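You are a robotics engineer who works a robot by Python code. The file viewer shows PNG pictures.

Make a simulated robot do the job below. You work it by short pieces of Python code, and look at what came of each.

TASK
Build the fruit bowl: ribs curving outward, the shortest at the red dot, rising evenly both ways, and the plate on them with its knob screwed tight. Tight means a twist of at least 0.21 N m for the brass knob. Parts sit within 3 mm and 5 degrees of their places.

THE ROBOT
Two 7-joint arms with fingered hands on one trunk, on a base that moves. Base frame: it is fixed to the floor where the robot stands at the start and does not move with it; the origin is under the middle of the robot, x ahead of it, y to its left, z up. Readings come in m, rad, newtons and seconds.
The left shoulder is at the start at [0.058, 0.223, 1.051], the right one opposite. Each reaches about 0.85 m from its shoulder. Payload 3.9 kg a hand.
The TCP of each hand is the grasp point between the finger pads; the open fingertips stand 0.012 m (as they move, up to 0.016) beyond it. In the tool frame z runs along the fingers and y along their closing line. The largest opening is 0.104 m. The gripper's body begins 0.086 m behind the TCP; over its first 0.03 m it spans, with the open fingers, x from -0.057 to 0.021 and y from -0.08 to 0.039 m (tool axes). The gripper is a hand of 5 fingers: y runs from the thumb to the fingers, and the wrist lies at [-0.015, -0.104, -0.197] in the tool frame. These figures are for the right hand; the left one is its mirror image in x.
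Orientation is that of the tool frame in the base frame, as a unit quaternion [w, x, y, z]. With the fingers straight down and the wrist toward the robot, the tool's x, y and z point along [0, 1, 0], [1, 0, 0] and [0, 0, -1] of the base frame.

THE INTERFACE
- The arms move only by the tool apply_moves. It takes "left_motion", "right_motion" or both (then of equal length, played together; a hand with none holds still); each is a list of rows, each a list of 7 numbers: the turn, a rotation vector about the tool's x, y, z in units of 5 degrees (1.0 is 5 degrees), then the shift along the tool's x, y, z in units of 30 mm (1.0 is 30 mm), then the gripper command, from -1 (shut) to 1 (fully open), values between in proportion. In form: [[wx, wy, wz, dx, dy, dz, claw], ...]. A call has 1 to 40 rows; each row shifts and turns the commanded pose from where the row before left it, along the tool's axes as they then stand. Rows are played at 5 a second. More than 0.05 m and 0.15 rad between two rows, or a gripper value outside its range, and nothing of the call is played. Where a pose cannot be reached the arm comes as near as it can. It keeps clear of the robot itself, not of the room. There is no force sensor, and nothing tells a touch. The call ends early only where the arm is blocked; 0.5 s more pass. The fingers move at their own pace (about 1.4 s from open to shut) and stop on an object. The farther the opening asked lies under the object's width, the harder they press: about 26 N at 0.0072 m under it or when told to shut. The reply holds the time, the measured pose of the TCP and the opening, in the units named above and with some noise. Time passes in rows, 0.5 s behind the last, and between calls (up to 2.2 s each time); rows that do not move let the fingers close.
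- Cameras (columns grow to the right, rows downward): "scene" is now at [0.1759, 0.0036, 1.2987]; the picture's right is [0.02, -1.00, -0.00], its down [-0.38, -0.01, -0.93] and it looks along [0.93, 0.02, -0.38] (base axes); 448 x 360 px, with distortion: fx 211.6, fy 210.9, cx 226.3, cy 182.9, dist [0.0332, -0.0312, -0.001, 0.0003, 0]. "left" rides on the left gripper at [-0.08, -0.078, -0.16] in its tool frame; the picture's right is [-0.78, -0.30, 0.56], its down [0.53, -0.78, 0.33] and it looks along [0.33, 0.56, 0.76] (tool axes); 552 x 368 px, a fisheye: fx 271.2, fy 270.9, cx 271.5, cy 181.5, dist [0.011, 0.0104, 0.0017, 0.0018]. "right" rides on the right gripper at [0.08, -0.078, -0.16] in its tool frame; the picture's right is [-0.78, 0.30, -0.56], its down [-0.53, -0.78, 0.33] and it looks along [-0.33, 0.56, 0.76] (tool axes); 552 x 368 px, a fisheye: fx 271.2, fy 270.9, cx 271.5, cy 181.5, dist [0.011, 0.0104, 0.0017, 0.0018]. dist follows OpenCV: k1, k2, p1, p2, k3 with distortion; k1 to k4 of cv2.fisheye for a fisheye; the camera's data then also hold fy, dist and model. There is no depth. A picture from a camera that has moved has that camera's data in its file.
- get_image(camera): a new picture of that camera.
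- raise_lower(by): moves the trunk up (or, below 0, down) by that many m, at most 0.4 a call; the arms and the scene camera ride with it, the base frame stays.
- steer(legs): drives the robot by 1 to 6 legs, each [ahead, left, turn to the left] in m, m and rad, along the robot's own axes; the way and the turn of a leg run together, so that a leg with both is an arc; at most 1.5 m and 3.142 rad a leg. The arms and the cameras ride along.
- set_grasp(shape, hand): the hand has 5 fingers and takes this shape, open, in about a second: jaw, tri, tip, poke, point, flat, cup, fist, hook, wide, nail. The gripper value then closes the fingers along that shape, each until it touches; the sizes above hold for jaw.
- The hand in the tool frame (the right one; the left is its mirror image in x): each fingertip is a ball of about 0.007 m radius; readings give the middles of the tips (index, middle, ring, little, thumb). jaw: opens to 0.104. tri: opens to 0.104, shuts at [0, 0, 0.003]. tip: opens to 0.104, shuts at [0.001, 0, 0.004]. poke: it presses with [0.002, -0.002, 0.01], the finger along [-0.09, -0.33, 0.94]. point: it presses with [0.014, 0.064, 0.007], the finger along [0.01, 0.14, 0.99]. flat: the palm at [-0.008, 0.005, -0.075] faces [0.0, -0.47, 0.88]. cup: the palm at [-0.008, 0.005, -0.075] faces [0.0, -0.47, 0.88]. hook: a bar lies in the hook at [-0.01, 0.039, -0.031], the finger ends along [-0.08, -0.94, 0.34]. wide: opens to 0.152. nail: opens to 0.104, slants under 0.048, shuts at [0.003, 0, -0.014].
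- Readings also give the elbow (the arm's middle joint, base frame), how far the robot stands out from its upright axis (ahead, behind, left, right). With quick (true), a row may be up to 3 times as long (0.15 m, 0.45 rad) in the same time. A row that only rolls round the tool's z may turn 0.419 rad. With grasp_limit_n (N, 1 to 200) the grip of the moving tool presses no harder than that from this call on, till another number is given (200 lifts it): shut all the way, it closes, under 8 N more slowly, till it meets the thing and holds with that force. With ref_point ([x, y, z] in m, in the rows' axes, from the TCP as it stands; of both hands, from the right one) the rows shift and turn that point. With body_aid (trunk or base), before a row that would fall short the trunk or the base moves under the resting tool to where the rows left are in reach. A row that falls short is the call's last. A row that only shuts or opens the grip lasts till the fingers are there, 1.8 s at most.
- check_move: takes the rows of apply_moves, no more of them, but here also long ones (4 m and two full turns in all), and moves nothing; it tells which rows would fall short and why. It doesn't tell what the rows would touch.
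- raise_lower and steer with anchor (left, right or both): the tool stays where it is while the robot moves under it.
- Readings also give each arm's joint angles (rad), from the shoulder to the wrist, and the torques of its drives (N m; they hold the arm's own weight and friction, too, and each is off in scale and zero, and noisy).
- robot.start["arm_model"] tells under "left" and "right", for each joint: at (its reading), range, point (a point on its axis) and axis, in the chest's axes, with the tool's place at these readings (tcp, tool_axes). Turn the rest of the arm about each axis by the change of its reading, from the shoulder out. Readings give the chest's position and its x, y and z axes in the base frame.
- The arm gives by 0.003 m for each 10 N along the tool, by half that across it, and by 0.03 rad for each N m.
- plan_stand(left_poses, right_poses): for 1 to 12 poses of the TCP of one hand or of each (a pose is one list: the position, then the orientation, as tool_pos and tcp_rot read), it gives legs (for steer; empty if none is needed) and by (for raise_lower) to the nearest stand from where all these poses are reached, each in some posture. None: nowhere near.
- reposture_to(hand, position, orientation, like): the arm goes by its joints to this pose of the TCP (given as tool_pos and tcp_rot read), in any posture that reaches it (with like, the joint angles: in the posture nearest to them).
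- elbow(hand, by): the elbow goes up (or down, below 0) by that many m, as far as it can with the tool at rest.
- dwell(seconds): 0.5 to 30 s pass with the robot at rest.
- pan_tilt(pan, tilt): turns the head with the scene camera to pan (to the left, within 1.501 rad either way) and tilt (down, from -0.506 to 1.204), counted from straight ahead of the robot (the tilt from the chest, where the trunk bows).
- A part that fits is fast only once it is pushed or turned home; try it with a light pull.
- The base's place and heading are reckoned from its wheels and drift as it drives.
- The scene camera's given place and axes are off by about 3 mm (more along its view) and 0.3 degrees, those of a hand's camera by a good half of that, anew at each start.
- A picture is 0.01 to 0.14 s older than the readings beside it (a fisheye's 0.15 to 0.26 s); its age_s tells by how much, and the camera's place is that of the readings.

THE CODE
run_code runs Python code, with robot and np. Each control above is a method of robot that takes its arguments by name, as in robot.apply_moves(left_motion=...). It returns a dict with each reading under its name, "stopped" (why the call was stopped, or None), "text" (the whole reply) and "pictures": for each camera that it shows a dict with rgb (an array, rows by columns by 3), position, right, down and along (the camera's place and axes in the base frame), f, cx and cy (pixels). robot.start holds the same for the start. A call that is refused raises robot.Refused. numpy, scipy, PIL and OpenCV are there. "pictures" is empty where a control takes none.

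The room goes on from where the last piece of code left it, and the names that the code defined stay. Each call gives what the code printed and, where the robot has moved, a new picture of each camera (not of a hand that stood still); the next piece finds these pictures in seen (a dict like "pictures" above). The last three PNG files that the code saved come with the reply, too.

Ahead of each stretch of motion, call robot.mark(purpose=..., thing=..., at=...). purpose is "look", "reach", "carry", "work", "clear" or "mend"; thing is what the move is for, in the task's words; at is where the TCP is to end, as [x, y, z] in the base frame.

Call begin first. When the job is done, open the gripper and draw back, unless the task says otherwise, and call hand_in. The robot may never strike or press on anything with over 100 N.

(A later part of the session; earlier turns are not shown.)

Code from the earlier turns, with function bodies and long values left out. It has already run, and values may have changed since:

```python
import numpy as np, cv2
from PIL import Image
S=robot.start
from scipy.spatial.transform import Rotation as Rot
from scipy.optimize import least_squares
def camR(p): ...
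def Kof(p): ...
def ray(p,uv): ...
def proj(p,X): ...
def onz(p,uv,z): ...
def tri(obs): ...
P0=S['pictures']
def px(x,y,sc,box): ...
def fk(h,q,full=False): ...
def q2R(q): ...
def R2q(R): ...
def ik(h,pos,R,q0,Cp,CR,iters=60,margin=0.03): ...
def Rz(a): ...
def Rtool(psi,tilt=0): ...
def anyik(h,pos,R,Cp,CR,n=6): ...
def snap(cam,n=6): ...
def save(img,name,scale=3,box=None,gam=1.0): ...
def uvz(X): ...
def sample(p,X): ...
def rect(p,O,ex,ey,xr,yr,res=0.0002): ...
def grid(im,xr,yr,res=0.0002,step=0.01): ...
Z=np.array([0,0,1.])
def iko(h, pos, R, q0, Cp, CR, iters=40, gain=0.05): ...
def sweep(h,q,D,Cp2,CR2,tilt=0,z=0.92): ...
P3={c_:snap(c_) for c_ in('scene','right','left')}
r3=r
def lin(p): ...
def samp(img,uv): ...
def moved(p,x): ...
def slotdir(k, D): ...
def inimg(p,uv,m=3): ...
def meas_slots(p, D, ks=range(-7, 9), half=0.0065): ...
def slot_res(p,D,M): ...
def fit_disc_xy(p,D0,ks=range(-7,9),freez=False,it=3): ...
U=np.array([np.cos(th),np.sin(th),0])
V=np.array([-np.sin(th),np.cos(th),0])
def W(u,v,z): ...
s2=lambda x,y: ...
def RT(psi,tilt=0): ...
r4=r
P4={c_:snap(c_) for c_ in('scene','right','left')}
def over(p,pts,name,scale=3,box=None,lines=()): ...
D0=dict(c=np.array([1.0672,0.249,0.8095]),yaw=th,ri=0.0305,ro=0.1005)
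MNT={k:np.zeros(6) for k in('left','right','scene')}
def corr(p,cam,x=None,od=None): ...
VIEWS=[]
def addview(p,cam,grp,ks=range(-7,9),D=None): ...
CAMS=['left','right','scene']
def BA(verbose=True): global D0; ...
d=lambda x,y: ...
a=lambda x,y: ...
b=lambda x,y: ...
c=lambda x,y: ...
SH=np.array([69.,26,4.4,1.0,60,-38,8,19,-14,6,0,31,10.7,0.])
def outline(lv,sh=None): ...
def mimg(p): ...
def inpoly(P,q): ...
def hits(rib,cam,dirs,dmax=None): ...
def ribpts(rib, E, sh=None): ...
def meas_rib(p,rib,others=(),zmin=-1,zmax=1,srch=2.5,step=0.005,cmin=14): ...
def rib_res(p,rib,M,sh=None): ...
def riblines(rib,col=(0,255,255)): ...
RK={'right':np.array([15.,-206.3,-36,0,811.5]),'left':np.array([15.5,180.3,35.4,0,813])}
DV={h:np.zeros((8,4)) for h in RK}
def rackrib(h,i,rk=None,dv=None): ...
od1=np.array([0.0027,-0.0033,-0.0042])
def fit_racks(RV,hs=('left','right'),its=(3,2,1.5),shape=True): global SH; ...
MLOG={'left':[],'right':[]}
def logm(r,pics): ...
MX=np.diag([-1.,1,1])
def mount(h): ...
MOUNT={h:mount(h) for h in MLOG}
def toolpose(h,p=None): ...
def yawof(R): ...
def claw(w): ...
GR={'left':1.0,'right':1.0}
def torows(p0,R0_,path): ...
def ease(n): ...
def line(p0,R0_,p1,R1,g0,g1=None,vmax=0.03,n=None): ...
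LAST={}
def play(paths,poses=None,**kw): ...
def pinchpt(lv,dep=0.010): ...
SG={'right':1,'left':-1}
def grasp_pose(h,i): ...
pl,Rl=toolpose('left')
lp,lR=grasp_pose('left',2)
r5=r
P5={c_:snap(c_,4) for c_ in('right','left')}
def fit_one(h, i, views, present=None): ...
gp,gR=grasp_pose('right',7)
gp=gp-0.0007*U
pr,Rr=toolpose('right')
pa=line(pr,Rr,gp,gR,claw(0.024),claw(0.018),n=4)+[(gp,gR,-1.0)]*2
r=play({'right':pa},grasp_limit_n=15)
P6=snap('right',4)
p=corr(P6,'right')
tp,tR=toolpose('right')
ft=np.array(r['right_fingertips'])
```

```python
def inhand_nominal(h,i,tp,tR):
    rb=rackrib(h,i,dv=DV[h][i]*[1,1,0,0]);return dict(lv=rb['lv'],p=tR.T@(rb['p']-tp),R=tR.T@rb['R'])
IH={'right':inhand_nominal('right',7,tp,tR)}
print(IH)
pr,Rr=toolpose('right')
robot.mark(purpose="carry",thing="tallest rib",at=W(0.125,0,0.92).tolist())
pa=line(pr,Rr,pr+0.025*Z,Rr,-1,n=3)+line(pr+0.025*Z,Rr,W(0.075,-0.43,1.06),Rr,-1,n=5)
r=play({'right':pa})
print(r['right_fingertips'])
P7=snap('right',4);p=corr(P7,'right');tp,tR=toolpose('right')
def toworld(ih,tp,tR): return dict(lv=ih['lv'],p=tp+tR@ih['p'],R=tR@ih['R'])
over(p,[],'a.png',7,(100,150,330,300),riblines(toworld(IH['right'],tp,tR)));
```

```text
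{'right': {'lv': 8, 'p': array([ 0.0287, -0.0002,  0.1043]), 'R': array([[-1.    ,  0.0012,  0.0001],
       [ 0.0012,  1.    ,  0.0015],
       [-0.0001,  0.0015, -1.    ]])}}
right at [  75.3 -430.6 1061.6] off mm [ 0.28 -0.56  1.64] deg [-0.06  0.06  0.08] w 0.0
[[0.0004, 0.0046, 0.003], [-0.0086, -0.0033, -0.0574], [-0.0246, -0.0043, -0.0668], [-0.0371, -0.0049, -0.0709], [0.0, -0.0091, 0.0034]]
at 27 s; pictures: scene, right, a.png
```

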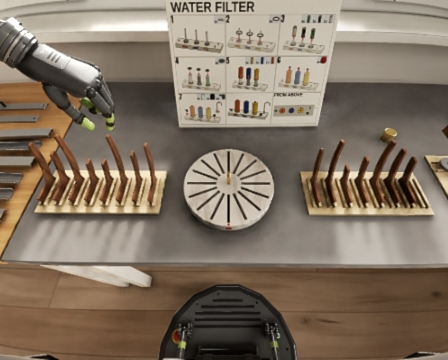

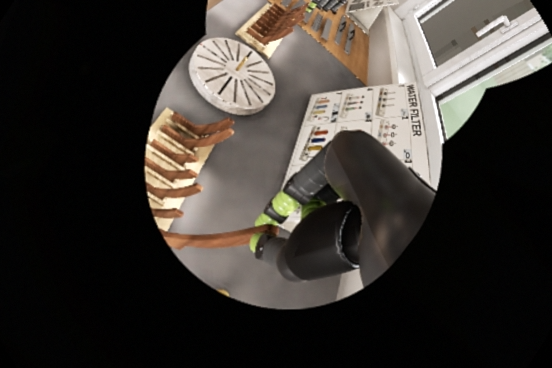

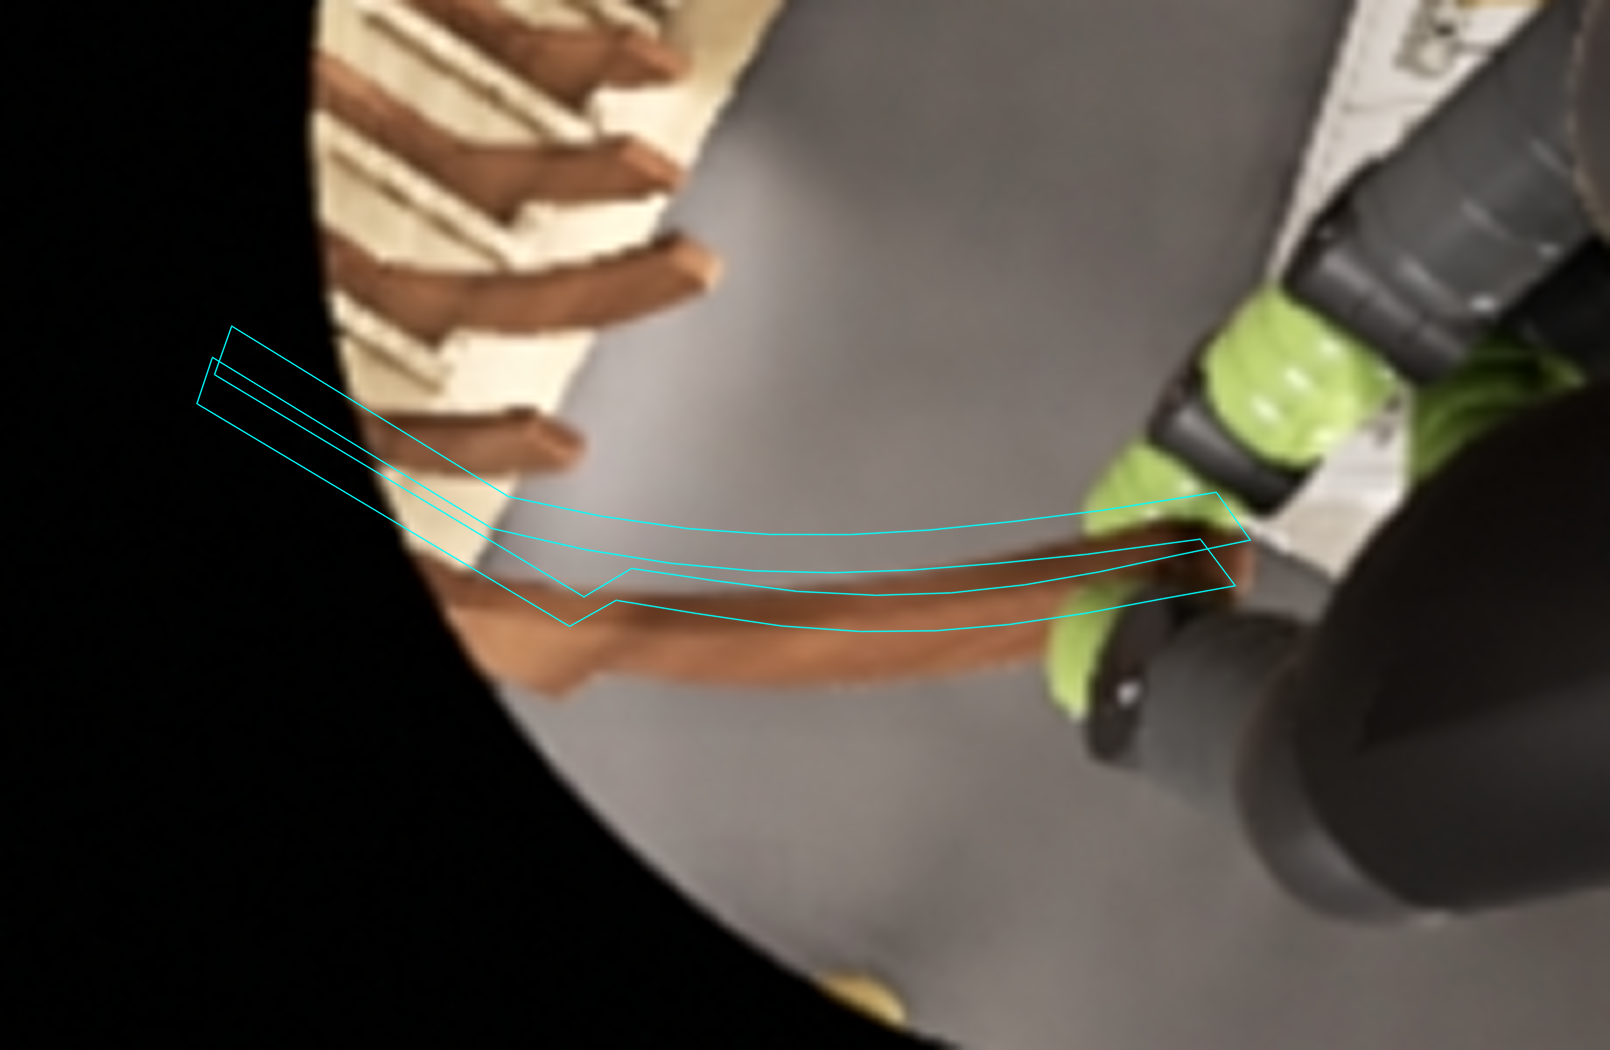

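```python
print(r['right_joint angles'],r['right_joint torques'])
def spline(pts,Rs,g,n):
    # smooth path through way points, rotation blended from the first to the last
    from scipy.interpolate import PchipInterpolator as PI
    pts=np.array(pts);d=np.r_[0,np.cumsum(np.linalg.norm(np.diff(pts,axis=0),axis=1))];f=PI(d/d[-1],pts)
    rv=Rot.from_matrix(Rs[1]@Rs[0].T).as_rotvec()
    return [(f(s),Rot.from_rotvec(rv*s).as_matrix()@Rs[0],g) for s in ease(n)]
pr,Rr=toolpose('right')
pa=spline([pr,W(0.11,-0.2,1.055),W(0.128,0.0,0.985)],(Rr,RT(90)),-1,18)
r=play({'right':pa})
print(r['right_fingertips'],r['right_joint angles'])
P8={c_:snap(c_,4) for c_ in CAMS};tp,tR=toolpose('right')
rb=toworld(IH['right'],tp,tR)
def boxaround(p,X,w,h):
    uv=proj(p,X);H_,W_=p['rgb'].shape[:2];x=int(np.clip(uv[0]-w/2,0,W_-w));y=int(np.clip(uv[1]-h/2,0,H_-h));return (x,y,x+w,y+h)
over(corr(P8['right'],'right'),[],'a.png',7,(100,150,330,300),riblines(rb));
for c_,nm in(('left','b.png'),('scene','c.png')):
    p=corr(P8[c_],c_);over(p,[],nm,8,boxaround(p,rb['p']+0.03*Z,140,140),riblines(rb));
```

```text
[2.232, 0.998, -1.695, 0.906, 2.295, -1.934, -1.391] [11.31, -5.81, 4.64, 0.53, 0.41, 0.01, -0.06]
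right at [127.6  -0.2 984.1] off mm [-0.39 -0.21 -0.92] deg [-0.19  0.12  0.09] w 0.0
[[0.0004, 0.0046, 0.003], [-0.0086, -0.0033, -0.0574], [-0.0246, -0.0043, -0.0668], [-0.0371, -0.0049, -0.0709], [0.0, -0.0091, 0.0034]] [2.096, 0.377, -1.735, 1.26, 2.327, -1.161, -0.77]
at 31 s; pictures: scene, right, a.png, b.png, c.png
```

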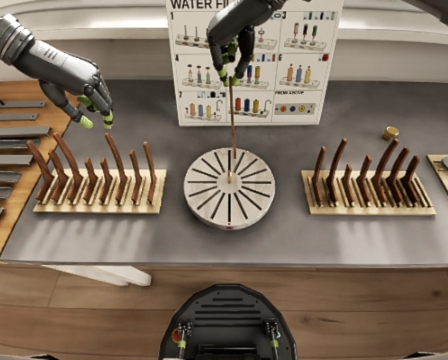

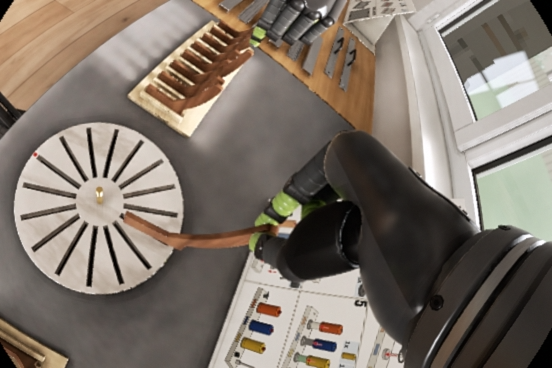

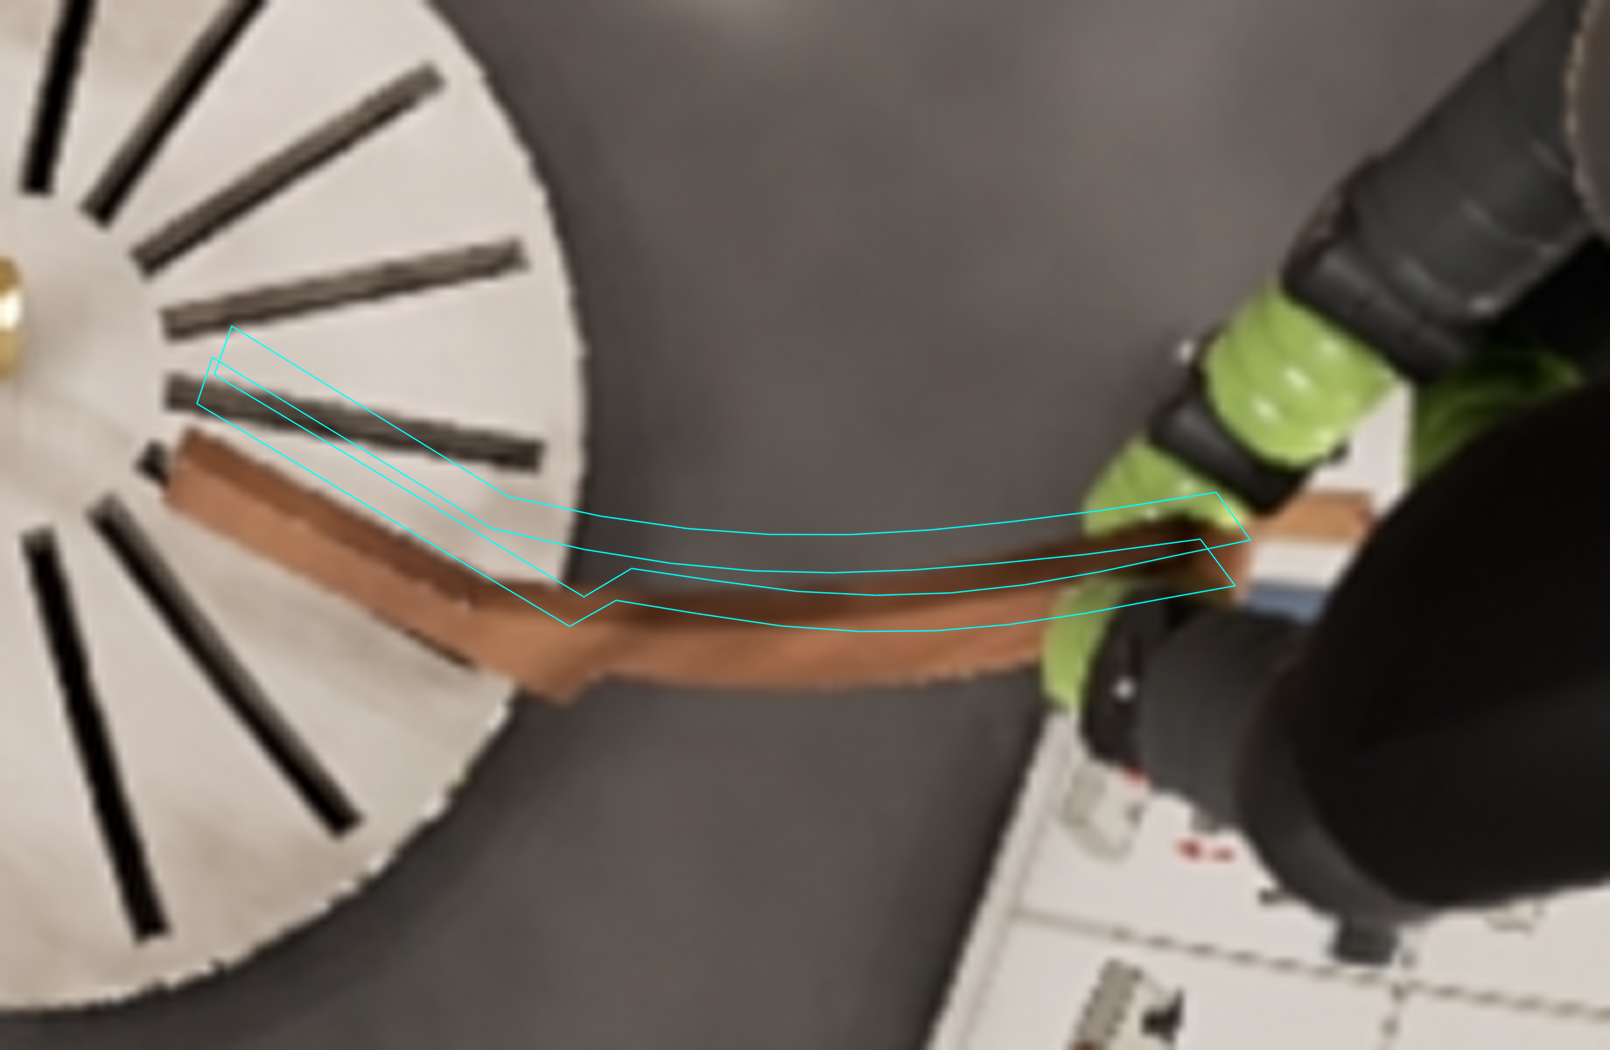

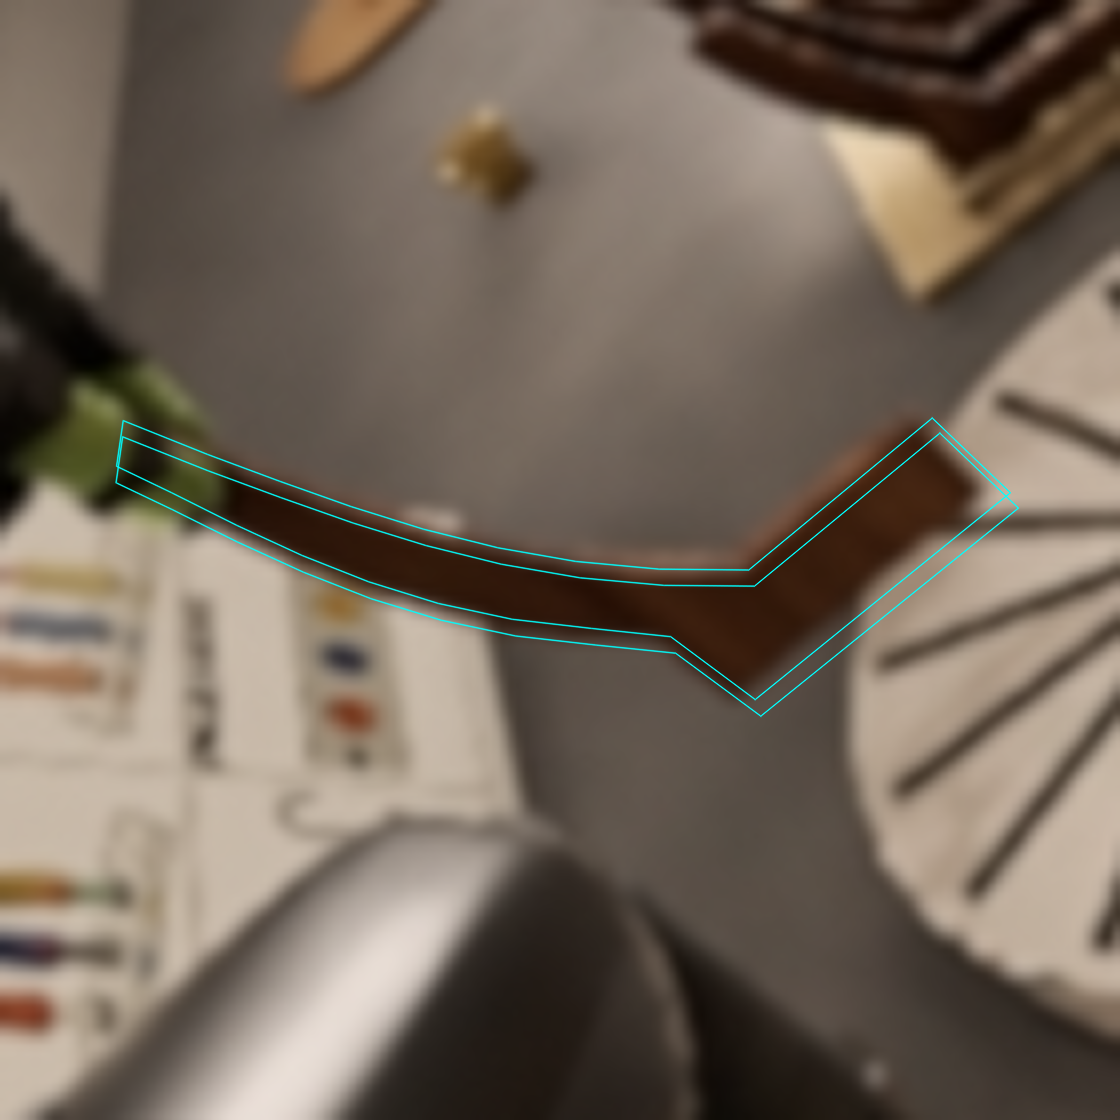

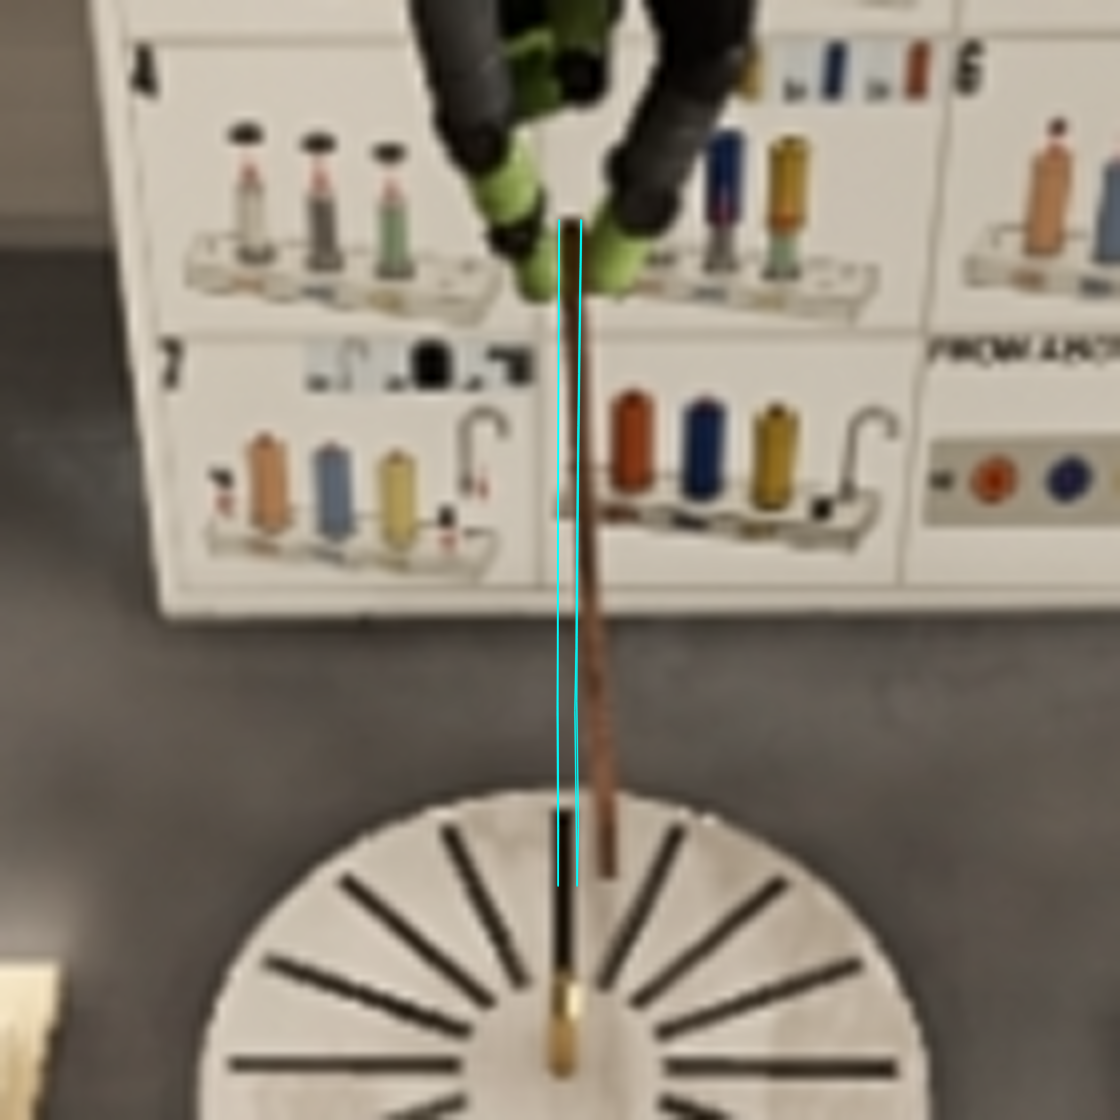

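```python
def brown(p):
    if 'b' not in p:
        g=np.asarray(p['rgb'],float);p['b']=np.clip(((g[...,0]-g[...,1])/(g[...,0]+g[...,1]+15)-0.07)/0.1,0,1)
    return p['b']
def meas_slots2(p,D,ks,ribs=(),half=0.0062):
    # edge-based middle lines and ends of the empty slots, skipping what ribs hide
    rgb=np.asarray(p['rgb'],float);G=rgb.mean(2);out=[];B=brown(p);cam=p['position']
    t=np.linspace(-half,half,63);s=np.linspace(-0.004,0.004,7);dt=t[1]-t[0]
    def hidden(X):
        d=X-cam;l=np.linalg.norm(d,axis=1);d=d/l[:,None]
        return any(hits(rb,cam,d,l).any() for rb in ribs)
    for k in ks:
        e,n=slotdir(k,D);ok={}
        for rr in(0.040,0.050,0.060,0.070,0.080,0.092):
            X=D['c']+(rr+s)[:,None,None]*e+t[None,:,None]*n
            uv=proj(p,X.reshape(-1,3)).reshape(7,63,2)
            if not inimg(p,uv).all() or samp(B,uv).mean(0).max()>0.75 and samp(rgb[...,0]-rgb[...,2],uv).max()>55:continue
            if ribs and hidden(X[::3,::6].reshape(-1,3)):continue
            pr=samp(G,uv).mean(0);l,rt=pr[:4].mean(),pr[-4:].mean()
            if min(l,rt)<70 or abs(l-rt)>0.2*max(l,rt) or pr.min()>0.68*min(l,rt):continue
            g=np.gradient(pr);i0=int(np.argmin(pr))
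            gl=np.clip(-g,0,None);gr=np.clip(g,0,None);gl[i0:]=0;gr[:i0]=0
            gl=np.clip(gl-0.35*gl.max(),0,None);gr=np.clip(gr-0.35*gr.max(),0,None)
            if gl.sum()==0 or gr.sum()==0:continue
            tl=(gl*t).sum()/gl.sum();tr=(gr*t).sum()/gr.sum()
            if not 0.003<tr-tl<0.008:continue
            t0=(tl+tr)/2;out.append((k,0,rr,proj(p,D['c']+rr*e+t0*n),tr-tl,0));ok[rr]=t0
        for kind,r0,sg,need in((1,D['ri'],-1,0.040),(2,D['ro'],1,0.092)):
            if need not in ok or (k==0 and kind==2):continue
            s2_=np.linspace(-0.006,0.005,56);tt=ok[need]+np.linspace(-0.0012,0.0012,5)
            X=D['c']+(r0+sg*s2_)[:,None,None]*e+tt[None,:,None]*n
            uv=proj(p,X.reshape(-1,3)).reshape(56,5,2)
            if not inimg(p,uv).all() or (ribs and hidden(X[::5,::4].reshape(-1,3))):continue
            pr=samp(G,uv).mean(1);lo_,hi_=pr[:8].mean(),pr[-6:].mean()
            if hi_<70 or lo_>0.68*hi_:continue
            g=np.clip(np.gradient(pr),0,None);g=np.clip(g-0.35*g.max(),0,None)
            out.append((k,kind,r0,proj(p,D['c']+(r0+sg*(g*s2_).sum()/g.sum())*e+ok[need]*n),0,0))
    return out
def rot_ih(ih,x,piv=np.array([0,0,0.003])):
    Q=Rot.from_rotvec(np.radians(x[3:6])).as_matrix()
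    return dict(lv=ih['lv'],p=piv+Q@(ih['p']-piv)+np.array(x[:3])*1e-3,R=Q@ih['R'])
def coarse(h,p,ih,tp,tR,x0,span=(8,8,3)):
    P,t=outline(ih['lv']);gs=np.array([(s,z) for s in np.arange(-0.066,0.04,0.003) for z in np.arange(-0.022,0.11,0.003)])
    gs=gs[inpoly(P,gs)&(gs[:,1]<pinchpt(ih['lv'])[2]-0.012)];q=np.c_[gs[:,0],np.zeros(len(gs)),gs[:,1]]
    B=cv2.GaussianBlur(brown(p),(0,0),1.5);best=[]
    for rx in np.arange(-span[0],span[0]+.1,0.5):
        for rz in np.arange(-span[1],span[1]+.1,1.0):
            for ry in np.arange(-span[2],span[2]+.1,1.5):
                x=np.array(x0,float)+[0,0,0,rx,ry,rz];rb=toworld(rot_ih(ih,x),tp,tR)
                best.append((samp(B,proj(p,rb['p']+q@rb['R'].T)).mean()-0.0004*(rx*rx+rz*rz*.5+ry*ry),tuple(x)))
    return np.array(max(best)[1]),max(best)[0]
x0,sc=coarse('right',corr(P8['right'],'right'),IH['right'],tp,tR,[0,-2.3,0,0,0,0]);print(x0,sc)
PLACED={}
def camd(p,x):  # camera moved about the disc's middle: shift mm, turn deg
    Q=Rot.from_rotvec(np.radians(x[3:])).as_matrix();q=dict(p)
    q['position']=D0['c']+Q@(p['position']-D0['c'])+x[:3]*1e-3;q['right'],q['down'],q['along']=(Q@camR(p)).T;return q
HB={'left':-0.0003,'right':-0.0002,'scene':-0.0003}
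def joint(h,pics,ih,x0,xs=(1.5,1.0,1.5,5,3,5),xp=None,shape=False,cams=CAMS,zmin=-1,srchs=(3,2,1.5),verbose=True):
    # the rib rides with camera h; every camera gets a small pose error against the disc
    global SH
    cams=[h]+[c_ for c_ in cams if c_!=h];base={c_:corr(pics[c_],c_) for c_ in cams};tp,tR=toolpose(h,pics[h])
    for c_ in cams: mimg(base[c_]);brown(base[c_])
    x=np.array(x0,float);xp=np.array(x0 if xp is None else xp,float);cd={c_:np.zeros(6) for c_ in cams};sh0=SH.copy()
    def world(x,d):
        Q=Rot.from_rotvec(np.radians(d[3:])).as_matrix();return toworld(rot_ih(ih,x),D0['c']+Q@(tp-D0['c'])+d[:3]*1e-3,Q@tR)
    ks=[k for k in range(-7,9) if k not in PLACED];zt=pinchpt(ih['lv'])[2]-0.016
    for srch in srchs:
        rb=world(x,cd[h]);MS={};MR={}
        for c_ in cams:
            p=camd(base[c_],cd[c_])
            MS[c_]=meas_slots2(p,D0,ks,[rb]+list(PLACED.values()))
            MR[c_]=meas_rib(p,rb,list(PLACED.values()),zmin=zmin,zmax=zt,srch=srch,step=0.004)
        def f(y):
            x=y[:6];sh=SH.copy();sh[[0,1,2]]=y[6:9];d={c_:y[9+7*i:15+7*i] for i,c_ in enumerate(cams)};rb=world(x,d[h]);R_=[]
            for i,c_ in enumerate(cams):
                p=camd(base[c_],d[c_]);dist=np.linalg.norm(p['position']-D0['c']);ob=abs(p['position'][2]-D0['c'][2])/dist
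                if len(MS[c_]):R_.append(slot_res(p,dict(D0,ri=D0['ri']-HB[c_],ro=D0['ro']+HB[c_]),MS[c_])/(0.25*dist/p['f']/ob))
                if len(MR[c_]):R_.append((rib_res(p,rb,MR[c_],sh)+y[15+7*i])/(0.3 if c_==h else 0.45))
            n1=sum(len(r_) for r_ in R_)
            R_+=[d[c_]/[1.5,1.5,0.7,0.12,0.12,0.15] for c_ in cams]+[(x-xp)/xs,y[15::7]/0.2,(y[6:9]-sh0[:3])/(np.array([2,4,1]) if shape else 1e-3)]
            r_=np.concatenate(R_);r_[:n1]=np.sign(r_[:n1])*np.sqrt(2*np.log1p(0.5*r_[:n1]**2))
            return r_
        y0=np.r_[x,SH[:3],np.concatenate([np.r_[cd[c_],0] for c_ in cams])]
        s=least_squares(f,y0,max_nfev=15);y=s.x;x=y[:6];cd={c_:y[9+7*i:15+7*i] for i,c_ in enumerate(cams)}
        if shape:SH[:3]=y[6:9]
    out=dict(x=x,cd=cd,rib=world(x,cd[h]),cams={c_:camd(base[c_],cd[c_]) for c_ in cams},MS=MS,MR=MR,tp=tp,tR=tR,ih=rot_ih(ih,x),h=h)
    if verbose:
        print('in hand',np.round(x,2),'shape',np.round(y[6:9],2))
        for i,c_ in enumerate(cams):
            p=out['cams'][c_];print(' ',c_,'d',np.round(np.r_[cd[c_][:3]@np.c_[U,V,Z],cd[c_][3:]],2),'slots',len(MS[c_]),'w %.2f'%(1e3*np.median([m[4] for m in MS[c_] if m[1]==0] or [0])),'rib',len(MR[c_]),'med %.2f'%(np.median(abs(rib_res(p,out['rib'],MR[c_])+y[15+7*i])) if len(MR[c_]) else 0),'bias %.2f'%y[15+7*i])
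    return out
SH[1]=23
J=joint('right',P8,IH['right'],x0,shape=True,cams=['right'])
J=joint('right',P8,IH['right'],J['x'],xp=x0,shape=True)
def show(J,name='a.png',sc=6,extra=()):
    ims=[]
    for c_,p in J['cams'].items():
        own=c_==J['h'];w,s_=(150,sc) if own else (100,sc*3//2);bx=boxaround(p,J['rib']['p']+J['rib']['R']@[-0.02,0,0.015],w,w)
        im=over(p,[],None,s_,bx,riblines(J['rib'])+list(extra))
        for m in J['MR'][c_]: cv2.circle(im,(int((m[3]-bx[0]+.5)*s_),int((m[4]-bx[1]+.5)*s_)),2,(255,0,255),-1)
        for m in J['MS'][c_]: cv2.circle(im,(int((m[3][0]-bx[0]+.5)*s_),int((m[3][1]-bx[1]+.5)*s_)),2,(0,255,0),-1)
        ims.append(im)
    Image.fromarray(np.hstack(ims)).save(name)
show(J,sc=4)
```

```text
[ 0.  -2.3  0.   3.5 -1.5 -4. ] 0.9625856379203656
in hand [-0.49 -2.21  0.04  3.97 -0.62 -3.52] shape [67.59 23.94  5.41]
  right d [ 1.06  5.81 -1.55 -0.1   0.02 -0.03] slots 117 w 5.82 rib 70 med 0.12 bias 0.02
in hand [ 1.96 -4.15 -1.82  3.   -2.1  -3.42] shape [67.89 24.69  5.  ]
  right d [ 1.1   5.68 -1.26  0.25 -0.07 -0.09] slots 117 w 5.84 rib 70 med 0.16 bias 0.20
  left d [-0.21 -0.06  0.31  0.04  0.03 -0.01] slots 121 w 6.14 rib 92 med 0.16 bias -0.53
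  scene d [ 0.14  0.31 -0.33 -0.23  0.07  0.02] slots 126 w 5.97 rib 85 med 0.15 bias 0.07
at 31 s; pictures: a.png
```

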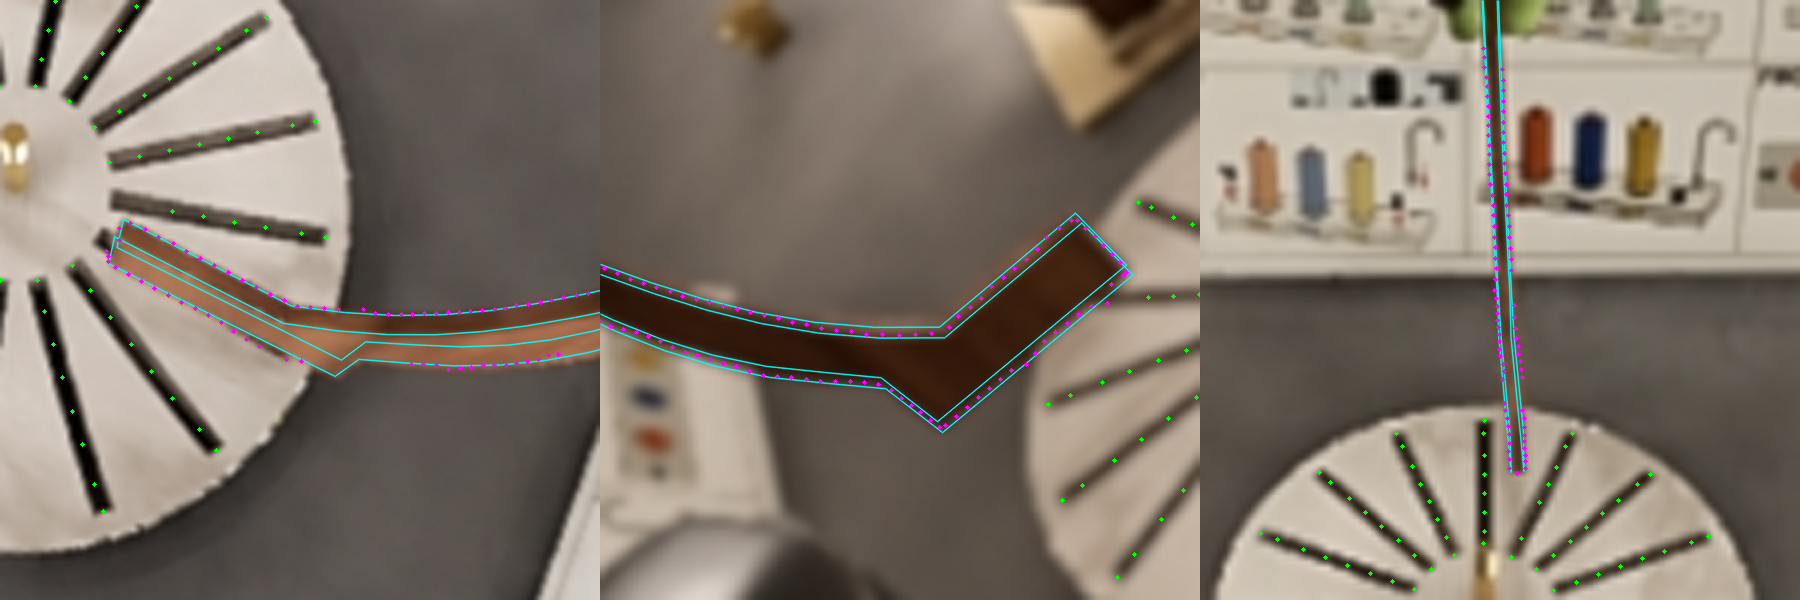

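```python
VW=[]
def addv(p,cam,grp,ribs=(),start=None,ks=None):
    ks=[k for k in range(-7,9) if k not in PLACED] if ks is None else ks
    b0=corr(p,cam,None,od1 if grp else None);brown(b0);d=np.zeros(6)
    if start is None:
        Dv,M,rms=fit_disc_xy(b0,D0,ks,it=3);d[:3]=(D0['c']-Dv['c'])*1e3;start=camd(b0,d)
    M=meas_slots2(start,D0,ks,ribs)
    if len(M)>15:VW.append((p,cam,grp,M))
    return len(M)
for p,cam,g,M in VIEWS: print(cam,addv(p,cam,g),end='; ')
for c_ in CAMS: print(c_,addv(P8[c_],c_,0,[J['rib']],J['cams'][c_]),end='; ')
def BA2(sv=(0.7,0.06)):
    global D0,od1
    sig={'left':[.0016,.0016,.003]+[.003]*3,'right':[.0016,.0016,.003]+[.003]*3,'scene':[.003,.003,.006]+[.0052]*3}
    def un(x):
        D=dict(c=x[:3],yaw=x[3],ri=x[4]-0.035,ro=x[4]+0.035)
        return D,{c_:x[5+6*i:11+6*i] for i,c_ in enumerate(CAMS)},dict(zip(CAMS,x[23:26])),x[26:29],x[29:].reshape(-1,6)
    def pert(q,d):
        q=dict(q);q['position']=q['position']+d[:3];q['right'],q['down'],q['along']=(Rot.from_rotvec(d[3:]).as_matrix()@camR(q)).T;return q
    def f(x):
        D,m,hb,od,dv=un(x);R_=[]
        for (p,cam,g,M),d in zip(VW,dv):
            q=pert(corr(p,cam,m[cam],od if g else None),d)
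            dist=np.linalg.norm(q['position']-D['c']);ob=abs(q['position'][2]-D['c'][2])/dist
            R_.append(slot_res(q,dict(D,ri=D['ri']-hb[cam],ro=D['ro']+hb[cam]),M)/(0.25*dist/p['f']/ob))
        for c_ in CAMS:R_.append(m[c_]/sig[c_])
        R_.append(od/[.003,.003,.003]);R_.append(np.array(list(hb.values()))/0.001);R_.append((dv/([sv[0]*1e-3]*3+[np.radians(sv[1])]*3)).ravel())
        return np.concatenate(R_)
    x0=np.r_[D0['c'],D0['yaw'],0.065,np.concatenate([MNT[c_] for c_ in CAMS]),np.zeros(3),od1,np.zeros(6*len(VW))]
    s=least_squares(f,x0,x_scale=1e-3,max_nfev=8)
    D,m,hb,od1,dv=un(s.x);D0=D;MNT.update(m);HB.update(hb)
    print('\ndisc',uvz(D['c']),np.degrees(D['yaw']),D['ri'],'cost',s.cost)
    for c_ in CAMS:print(c_,m[c_][:3]*1e3,np.degrees(m[c_][3:]),hb[c_]*1e3)
    i=0
    for (p,cam,g,M),d in zip(VW,dv):
        print(cam[0],g,np.round(uvz(p['position']),2),round(float(np.sqrt(np.mean(s.fun[i:i+len(M)]**2))),2),np.round(d[:3]@np.c_[U,V,Z]*1e3,1),np.round(np.degrees(d[3:])@np.c_[U,V,Z],2));i+=len(M)
BA2()
```

```text
right 126; left 124; scene 117; scene 108; right 127; left 56; scene 127; right 67; left 56; scene 127; right 58; left 123; left 121; right 117; scene 126; 
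disc [-0.0034 -0.0016  0.8092] -14.543202434268647 0.03019314175302798 cost 114.43832014210169
left [-1.5584  0.2623 -4.5752] [-0.0287  0.1406 -0.0452] -0.5108800243271104
right [1.374  1.111  2.0988] [-0.2286 -0.1621  0.0214] -0.34377319065892303
scene [-3.4779  2.57    4.6052] [-0.331   0.1859  0.2509] -0.4646371216485303
r 1 [-0.34  0.03  1.25] 0.38 [0.3 0.  0.5] [ 0.01 -0.05 -0.02]
l 1 [-0.35  0.27  1.21] 0.25 [-0.1 -0.3  0.2] [-0.01 -0.01 -0.01]
s 1 [-0.53  0.    1.3 ] 0.28 [-0.3  0.1 -0.3] [-0.    0.03  0.  ]
s 1 [-0.55 -0.    1.25] 0.25 [0.2 0.  0.3] [-0.   -0.04 -0.  ]
r 0 [-0.06  0.03  1.25] 0.35 [-1.2  0.1  1.1] [0.   0.05 0.04]
l 0 [-0.07  0.27  1.21] 0.2 [-0.1 -0.  -0.1] [0.   0.01 0.01]
s 0 [-0.27  0.    1.25] 0.43 [ 0.   0.1 -0.1] [ 0.01  0.01 -0.01]
r 0 [-0.03 -0.53  1.18] 0.3 [ 0.1 -0.1 -0.1] [-0.01 -0.    0.01]
l 0 [-0.07  0.26  1.21] 0.2 [-0.4 -0.5  0.2] [-0.03  0.02 -0.01]
s 0 [-0.27 -0.    1.24] 0.43 [ 0.1 -0.1 -0.1] [-0.    0.01 -0.  ]
r 0 [-0.04 -0.54  1.12] 0.31 [ 0.2 -0.4 -0.7] [-0.05  0.01 -0.03]
l 0 [-0.04  0.33  1.11] 0.32 [ 0.6 -0.1  0. ] [-0.   -0.01  0.01]
l 0 [-0.04  0.33  1.11] 0.3 [ 0.4 -0.4  0.1] [-0.   -0.01  0.01]
r 0 [ 0.05 -0.08  1.14] 0.46 [ 0.2  1.5 -0.8] [ 0.03 -0.01 -0.01]
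s 0 [-0.27  0.    1.24] 0.42 [-0.   0.1 -0.1] [-0.    0.01  0.  ]
at 31 s; pictures: none, as the robot has not moved
```

```python
XS=(3,3,3,5,3,5)
J=joint('right',P8,IH['right'],J['x'],xs=XS,xp=x0,shape=True)
J1=joint('right',P8,IH['right'],J['x'],xs=(1,1,1,5,3,5),xp=J['x'],cams=['right'])
def slot_rib(k,lv,gap,ds=0,dn=0,pitch=0):
    e,n=slotdir(k,D0);R=np.c_[e,n,Z]
    hb=D0['c']+((D0['ri']+D0['ro'])/2+SH[0]*5e-4+ds)*e+dn*n+gap*Z      # heel's lower corner
    R=R@Rot.from_euler('y',pitch,degrees=True).as_matrix()               # pitch>0 lifts the toe
    return dict(lv=lv,p=hb+R@[0,0,SH[1]*1e-3],R=R)
def rel(rb,k):
    e,n=slotdir(k,D0);B=np.c_[e,n,Z];L,hf=SH[0]*1e-3,SH[1]*1e-3;mid=(D0['ri']+D0['ro'])/2
    heel=B.T@(rb['p']+rb['R']@[0,0,-hf]-D0['c'])-[mid+L/2,0,0];toe=B.T@(rb['p']+rb['R']@[-L,0,-hf]-D0['c'])-[mid-L/2,0,0]
    return np.round(heel*1e3,2),np.round(toe*1e3,2),np.round(np.degrees(Rot.from_matrix(B.T@rb['R']).as_rotvec()),2)
def tool_for(J,goal):
    Q=Rot.from_rotvec(np.radians(J['cd'][J['h']][3:])).as_matrix()
    R=goal['R']@J['ih']['R'].T;p=goal['p']-R@J['ih']['p']
    return Q.T@(p-D0['c']-J['cd'][J['h']][:3]*1e-3)+D0['c'],Q.T@R
print(rel(J['rib'],8),rel(J1['rib'],8))
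p1,R1=tool_for(J,slot_rib(8,8,0.005));pr,Rr=toolpose('right')
robot.mark(purpose="carry",thing="tallest rib",at=(p1-0.02*Z).tolist())
r=play({'right':line(pr,Rr,p1,R1,-1,n=6)})
P9={c_:snap(c_,4) for c_ in CAMS}
J9=joint('right',P9,IH['right'],J['x'],xs=(1,1,1,1,1,1));print(rel(J9['rib'],8))
J91=joint('right',P9,IH['right'],J['x'],xs=(.5,.5,.5,.5,.5,.5),cams=['right']);print(rel(J91['rib'],8))
show(J9,sc=4);save(P9['right']['rgb'],'b.png',9,(85,170,225,280))
```

```text
in hand [ 0.63 -1.38  0.5   2.96 -2.3  -3.57] shape [67.92 24.82  4.98]
  right d [ 0.29  1.58 -0.67  0.29  0.04 -0.05] slots 117 w 5.82 rib 69 med 0.14 bias 0.21
  left d [ 0.48 -0.55 -0.02  0.04 -0.06 -0.  ] slots 121 w 6.14 rib 92 med 0.14 bias -0.53
  scene d [ 0.03  0.31 -0.32 -0.26  0.08  0.05] slots 126 w 5.97 rib 86 med 0.16 bias 0.07
in hand [-0.32 -0.53  0.49  3.46 -1.74 -3.54] shape [67.92 24.82  4.98]
  right d [ 0.27  1.66 -0.74 -0.06  0.03 -0.  ] slots 117 w 5.82 rib 71 med 0.13 bias 0.14
(array([ 8.03, -7.32, 43.58]), array([  8.23, -11.9 ,  41.24]), array([-2.97, -2.08,  3.82])) (array([ 7.7 , -7.16, 44.06]), array([  7.88, -11.77,  42.3 ]), array([-3.8 , -1.62,  3.85]))
right at [124.3  -1.8 943.9] off mm [-0.43 -0.24 -0.92] deg [-0.14  0.05 -0.03] w 0.0
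in hand [ 0.27 -1.22  0.68  3.06 -2.28 -3.48] shape [67.92 24.82  4.98]
  right d [ 0.32 -0.57  0.85 -0.04 -0.05  0.35] slots 114 w 6.01 rib 78 med 0.11 bias 0.22
  left d [ 0.16 -1.21 -0.36  0.01 -0.    0.01] slots 101 w 5.99 rib 90 med 0.15 bias -0.42
  scene d [ 0.03 -0.12 -0.13 -0.11  0.04 -0.11] slots 110 w 6.02 rib 92 med 0.25 bias 0.17
(array([-0.2 , -2.  ,  5.76]), array([-0.2 , -2.34,  5.64]), array([-0.54, -0.1 ,  0.29]))
in hand [ 0.19 -1.11  0.68  3.14 -2.2  -3.55] shape [67.92 24.82  4.98]
  right d [ 0.26 -0.53  0.56 -0.09 -0.03  0.35] slots 114 w 6.01 rib 77 med 0.12 bias 0.22
(array([-0.33, -2.05,  5.5 ]), array([-0.33, -2.48,  5.48]), array([-0.67, -0.02,  0.36]))
at 33 s; pictures: scene, right, a.png, b.png
```

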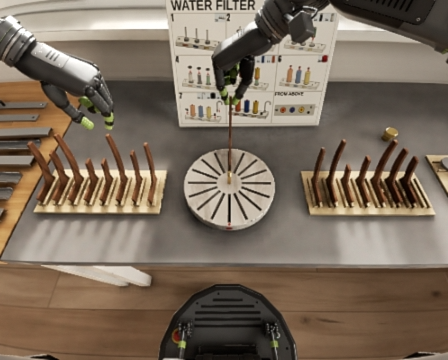

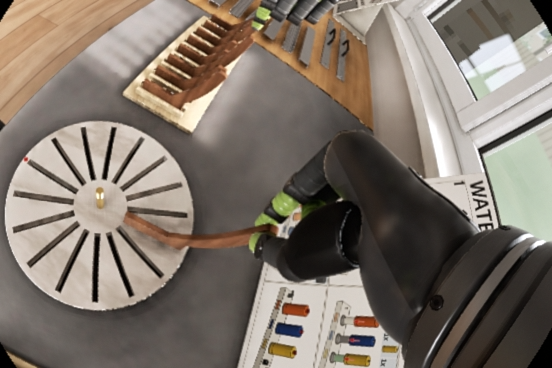

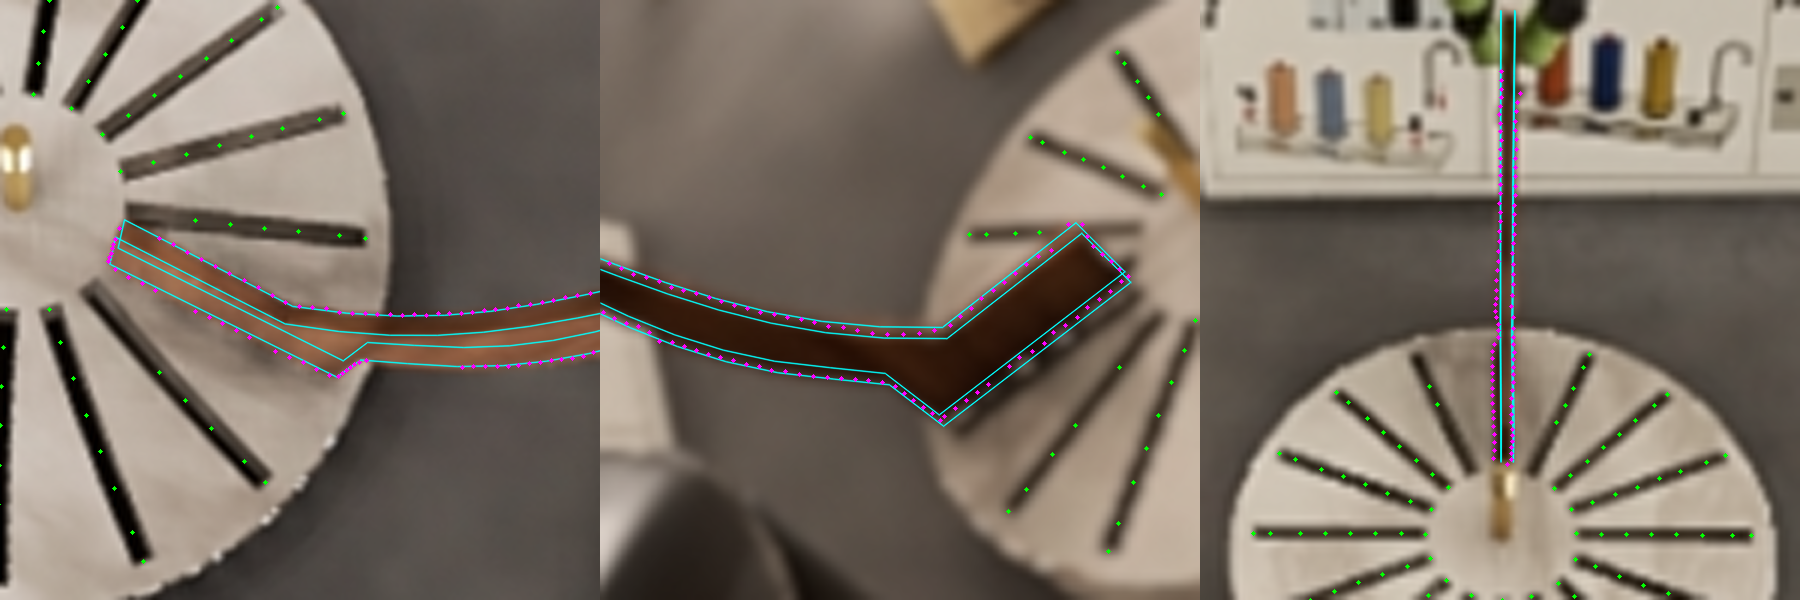

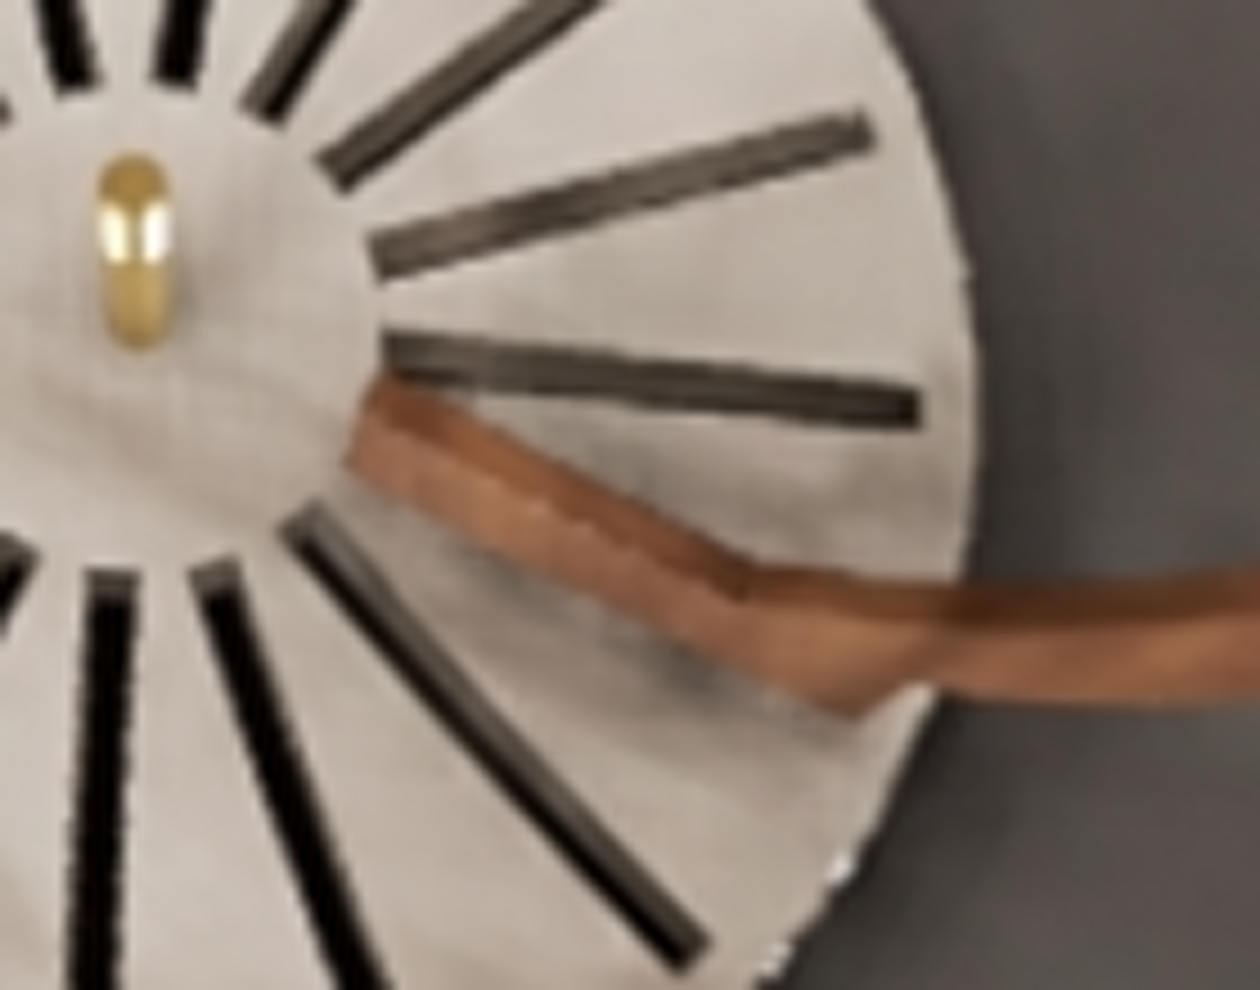

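```python
P9b={c_:snap(c_,4) for c_ in CAMS}
for c_ in CAMS: print(c_,P9b[c_]['position']-P9[c_]['position'],P9b[c_]['along']-P9[c_]['along'],P9b[c_]['age_s'],P9[c_]['age_s'],np.abs(P9b[c_]['rgb']-P9[c_]['rgb']).mean(), seen[c_]['position']-P9[c_]['position'] if c_ in seen else None)
print(P9b['right']['r'].get('taken'),r['clock'])
J9b=joint('right',P9b,IH['right'],J9['x'],xs=(1,1,1,1,1,1));print(rel(J9b['rib'],8))
for h in MLOG:
    print(h,np.array([(m[0]-MOUNT[h][0])*1e3 for m in MLOG[h]]).round(1).T)
```

```text
left [0. 0. 0.] [0. 0. 0.] 0.17 0.17 0.43174073 [0. 0. 0.]
right [0. 0. 0.] [0. 0. 0.] 0.226 0.226 3.702748 [0. 0. 0.]
scene [0. 0. 0.] [0. 0. 0.] 0.031 0.031 0.42280817 [0. 0. 0.]
 32.8
in hand [ 0.22 -1.2   0.73  3.07 -2.25 -3.46] shape [67.92 24.82  4.98]
  right d [ 0.32 -0.58  0.87 -0.04 -0.06  0.35] slots 114 w 6.01 rib 76 med 0.10 bias 0.22
  left d [ 0.16 -1.19 -0.35  0.01  0.    0.01] slots 101 w 6.00 rib 90 med 0.16 bias -0.43
  scene d [ 0.03 -0.12 -0.14 -0.11  0.04 -0.11] slots 110 w 6.03 rib 92 med 0.26 bias 0.18
(array([-0.2 , -2.  ,  5.75]), array([-0.2 , -2.32,  5.65]), array([-0.54, -0.09,  0.27]))
left [[ 1.5  0.4  0.8  0.5  0.5  0.4 -0.  -0.1]
 [ 1.8  0.9  1.2 -0.4 -0.4 -0.5 -1.5 -1.5]
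 [ 1.1 -0.6 -0.1  0.6  0.6  0.7 -0.9 -0.9]]
right [[-0.3 -1.4  1.1 -0.9  0.5  0.4  0.4  1.4]
 [ 0.4  1.1  1.3  0.4  0.3 -0.9  0.4 -0.2]
 [-0.8  1.  -0.5 -0.6  0.4 -0.5  1.5 -0.2]]
at 33 s; pictures: none, as the robot has not moved
```

```python
def nudge(J,goal,n=2,g=-1,**kw):
    h=J['h'];p1,R1=tool_for(J,goal)
    return play({h:line(J['tp'],J['tR'],p1,R1,g,n=n)},{h:(J['tp'],J['tR'])},**kw)
def look(h,Jp,k,xs=(.7,.7,.7,1,1,1),zmin=-1,**kw):
    P={c_:snap(c_,3) for c_ in CAMS};J=joint(h,P,IH[h],Jp['x'],xs=xs,zmin=zmin,**kw);J['P']=P;print('heel,toe,rot',*rel(J['rib'],k));return J
r=nudge(J9b,slot_rib(8,8,0.002))
J10=look('right',J9b,8)
show(J10,sc=4);save(J10['P']['right']['rgb'],'b.png',9,(85,170,225,280))
```

```text
right at [125.6  -1.3 940.1] off mm [ 0.83 -0.07 -0.02] deg [ 0.09 -0.08 -0.3 ] w 0.0
in hand [ 0.44 -1.44  0.59  2.96 -2.43 -3.38] shape [67.92 24.82  4.98]
  right d [-0.76  0.5   0.33  0.06 -0.05  0.17] slots 109 w 5.99 rib 66 med 0.12 bias 0.20
  left d [ 0.45 -0.77 -0.05  0.   -0.04  0.  ] slots 98 w 5.95 rib 91 med 0.17 bias -0.26
  scene d [ 0.07  0.16 -0.15 -0.02  0.02 -0.01] slots 109 w 6.00 rib 43 med 0.11 bias 0.47
heel,toe,rot [0.09 1.1  1.4 ] [0.09 1.79 1.13] [ 0.29 -0.23 -0.58]
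at 33 s; pictures: scene, right, a.png, b.png
```

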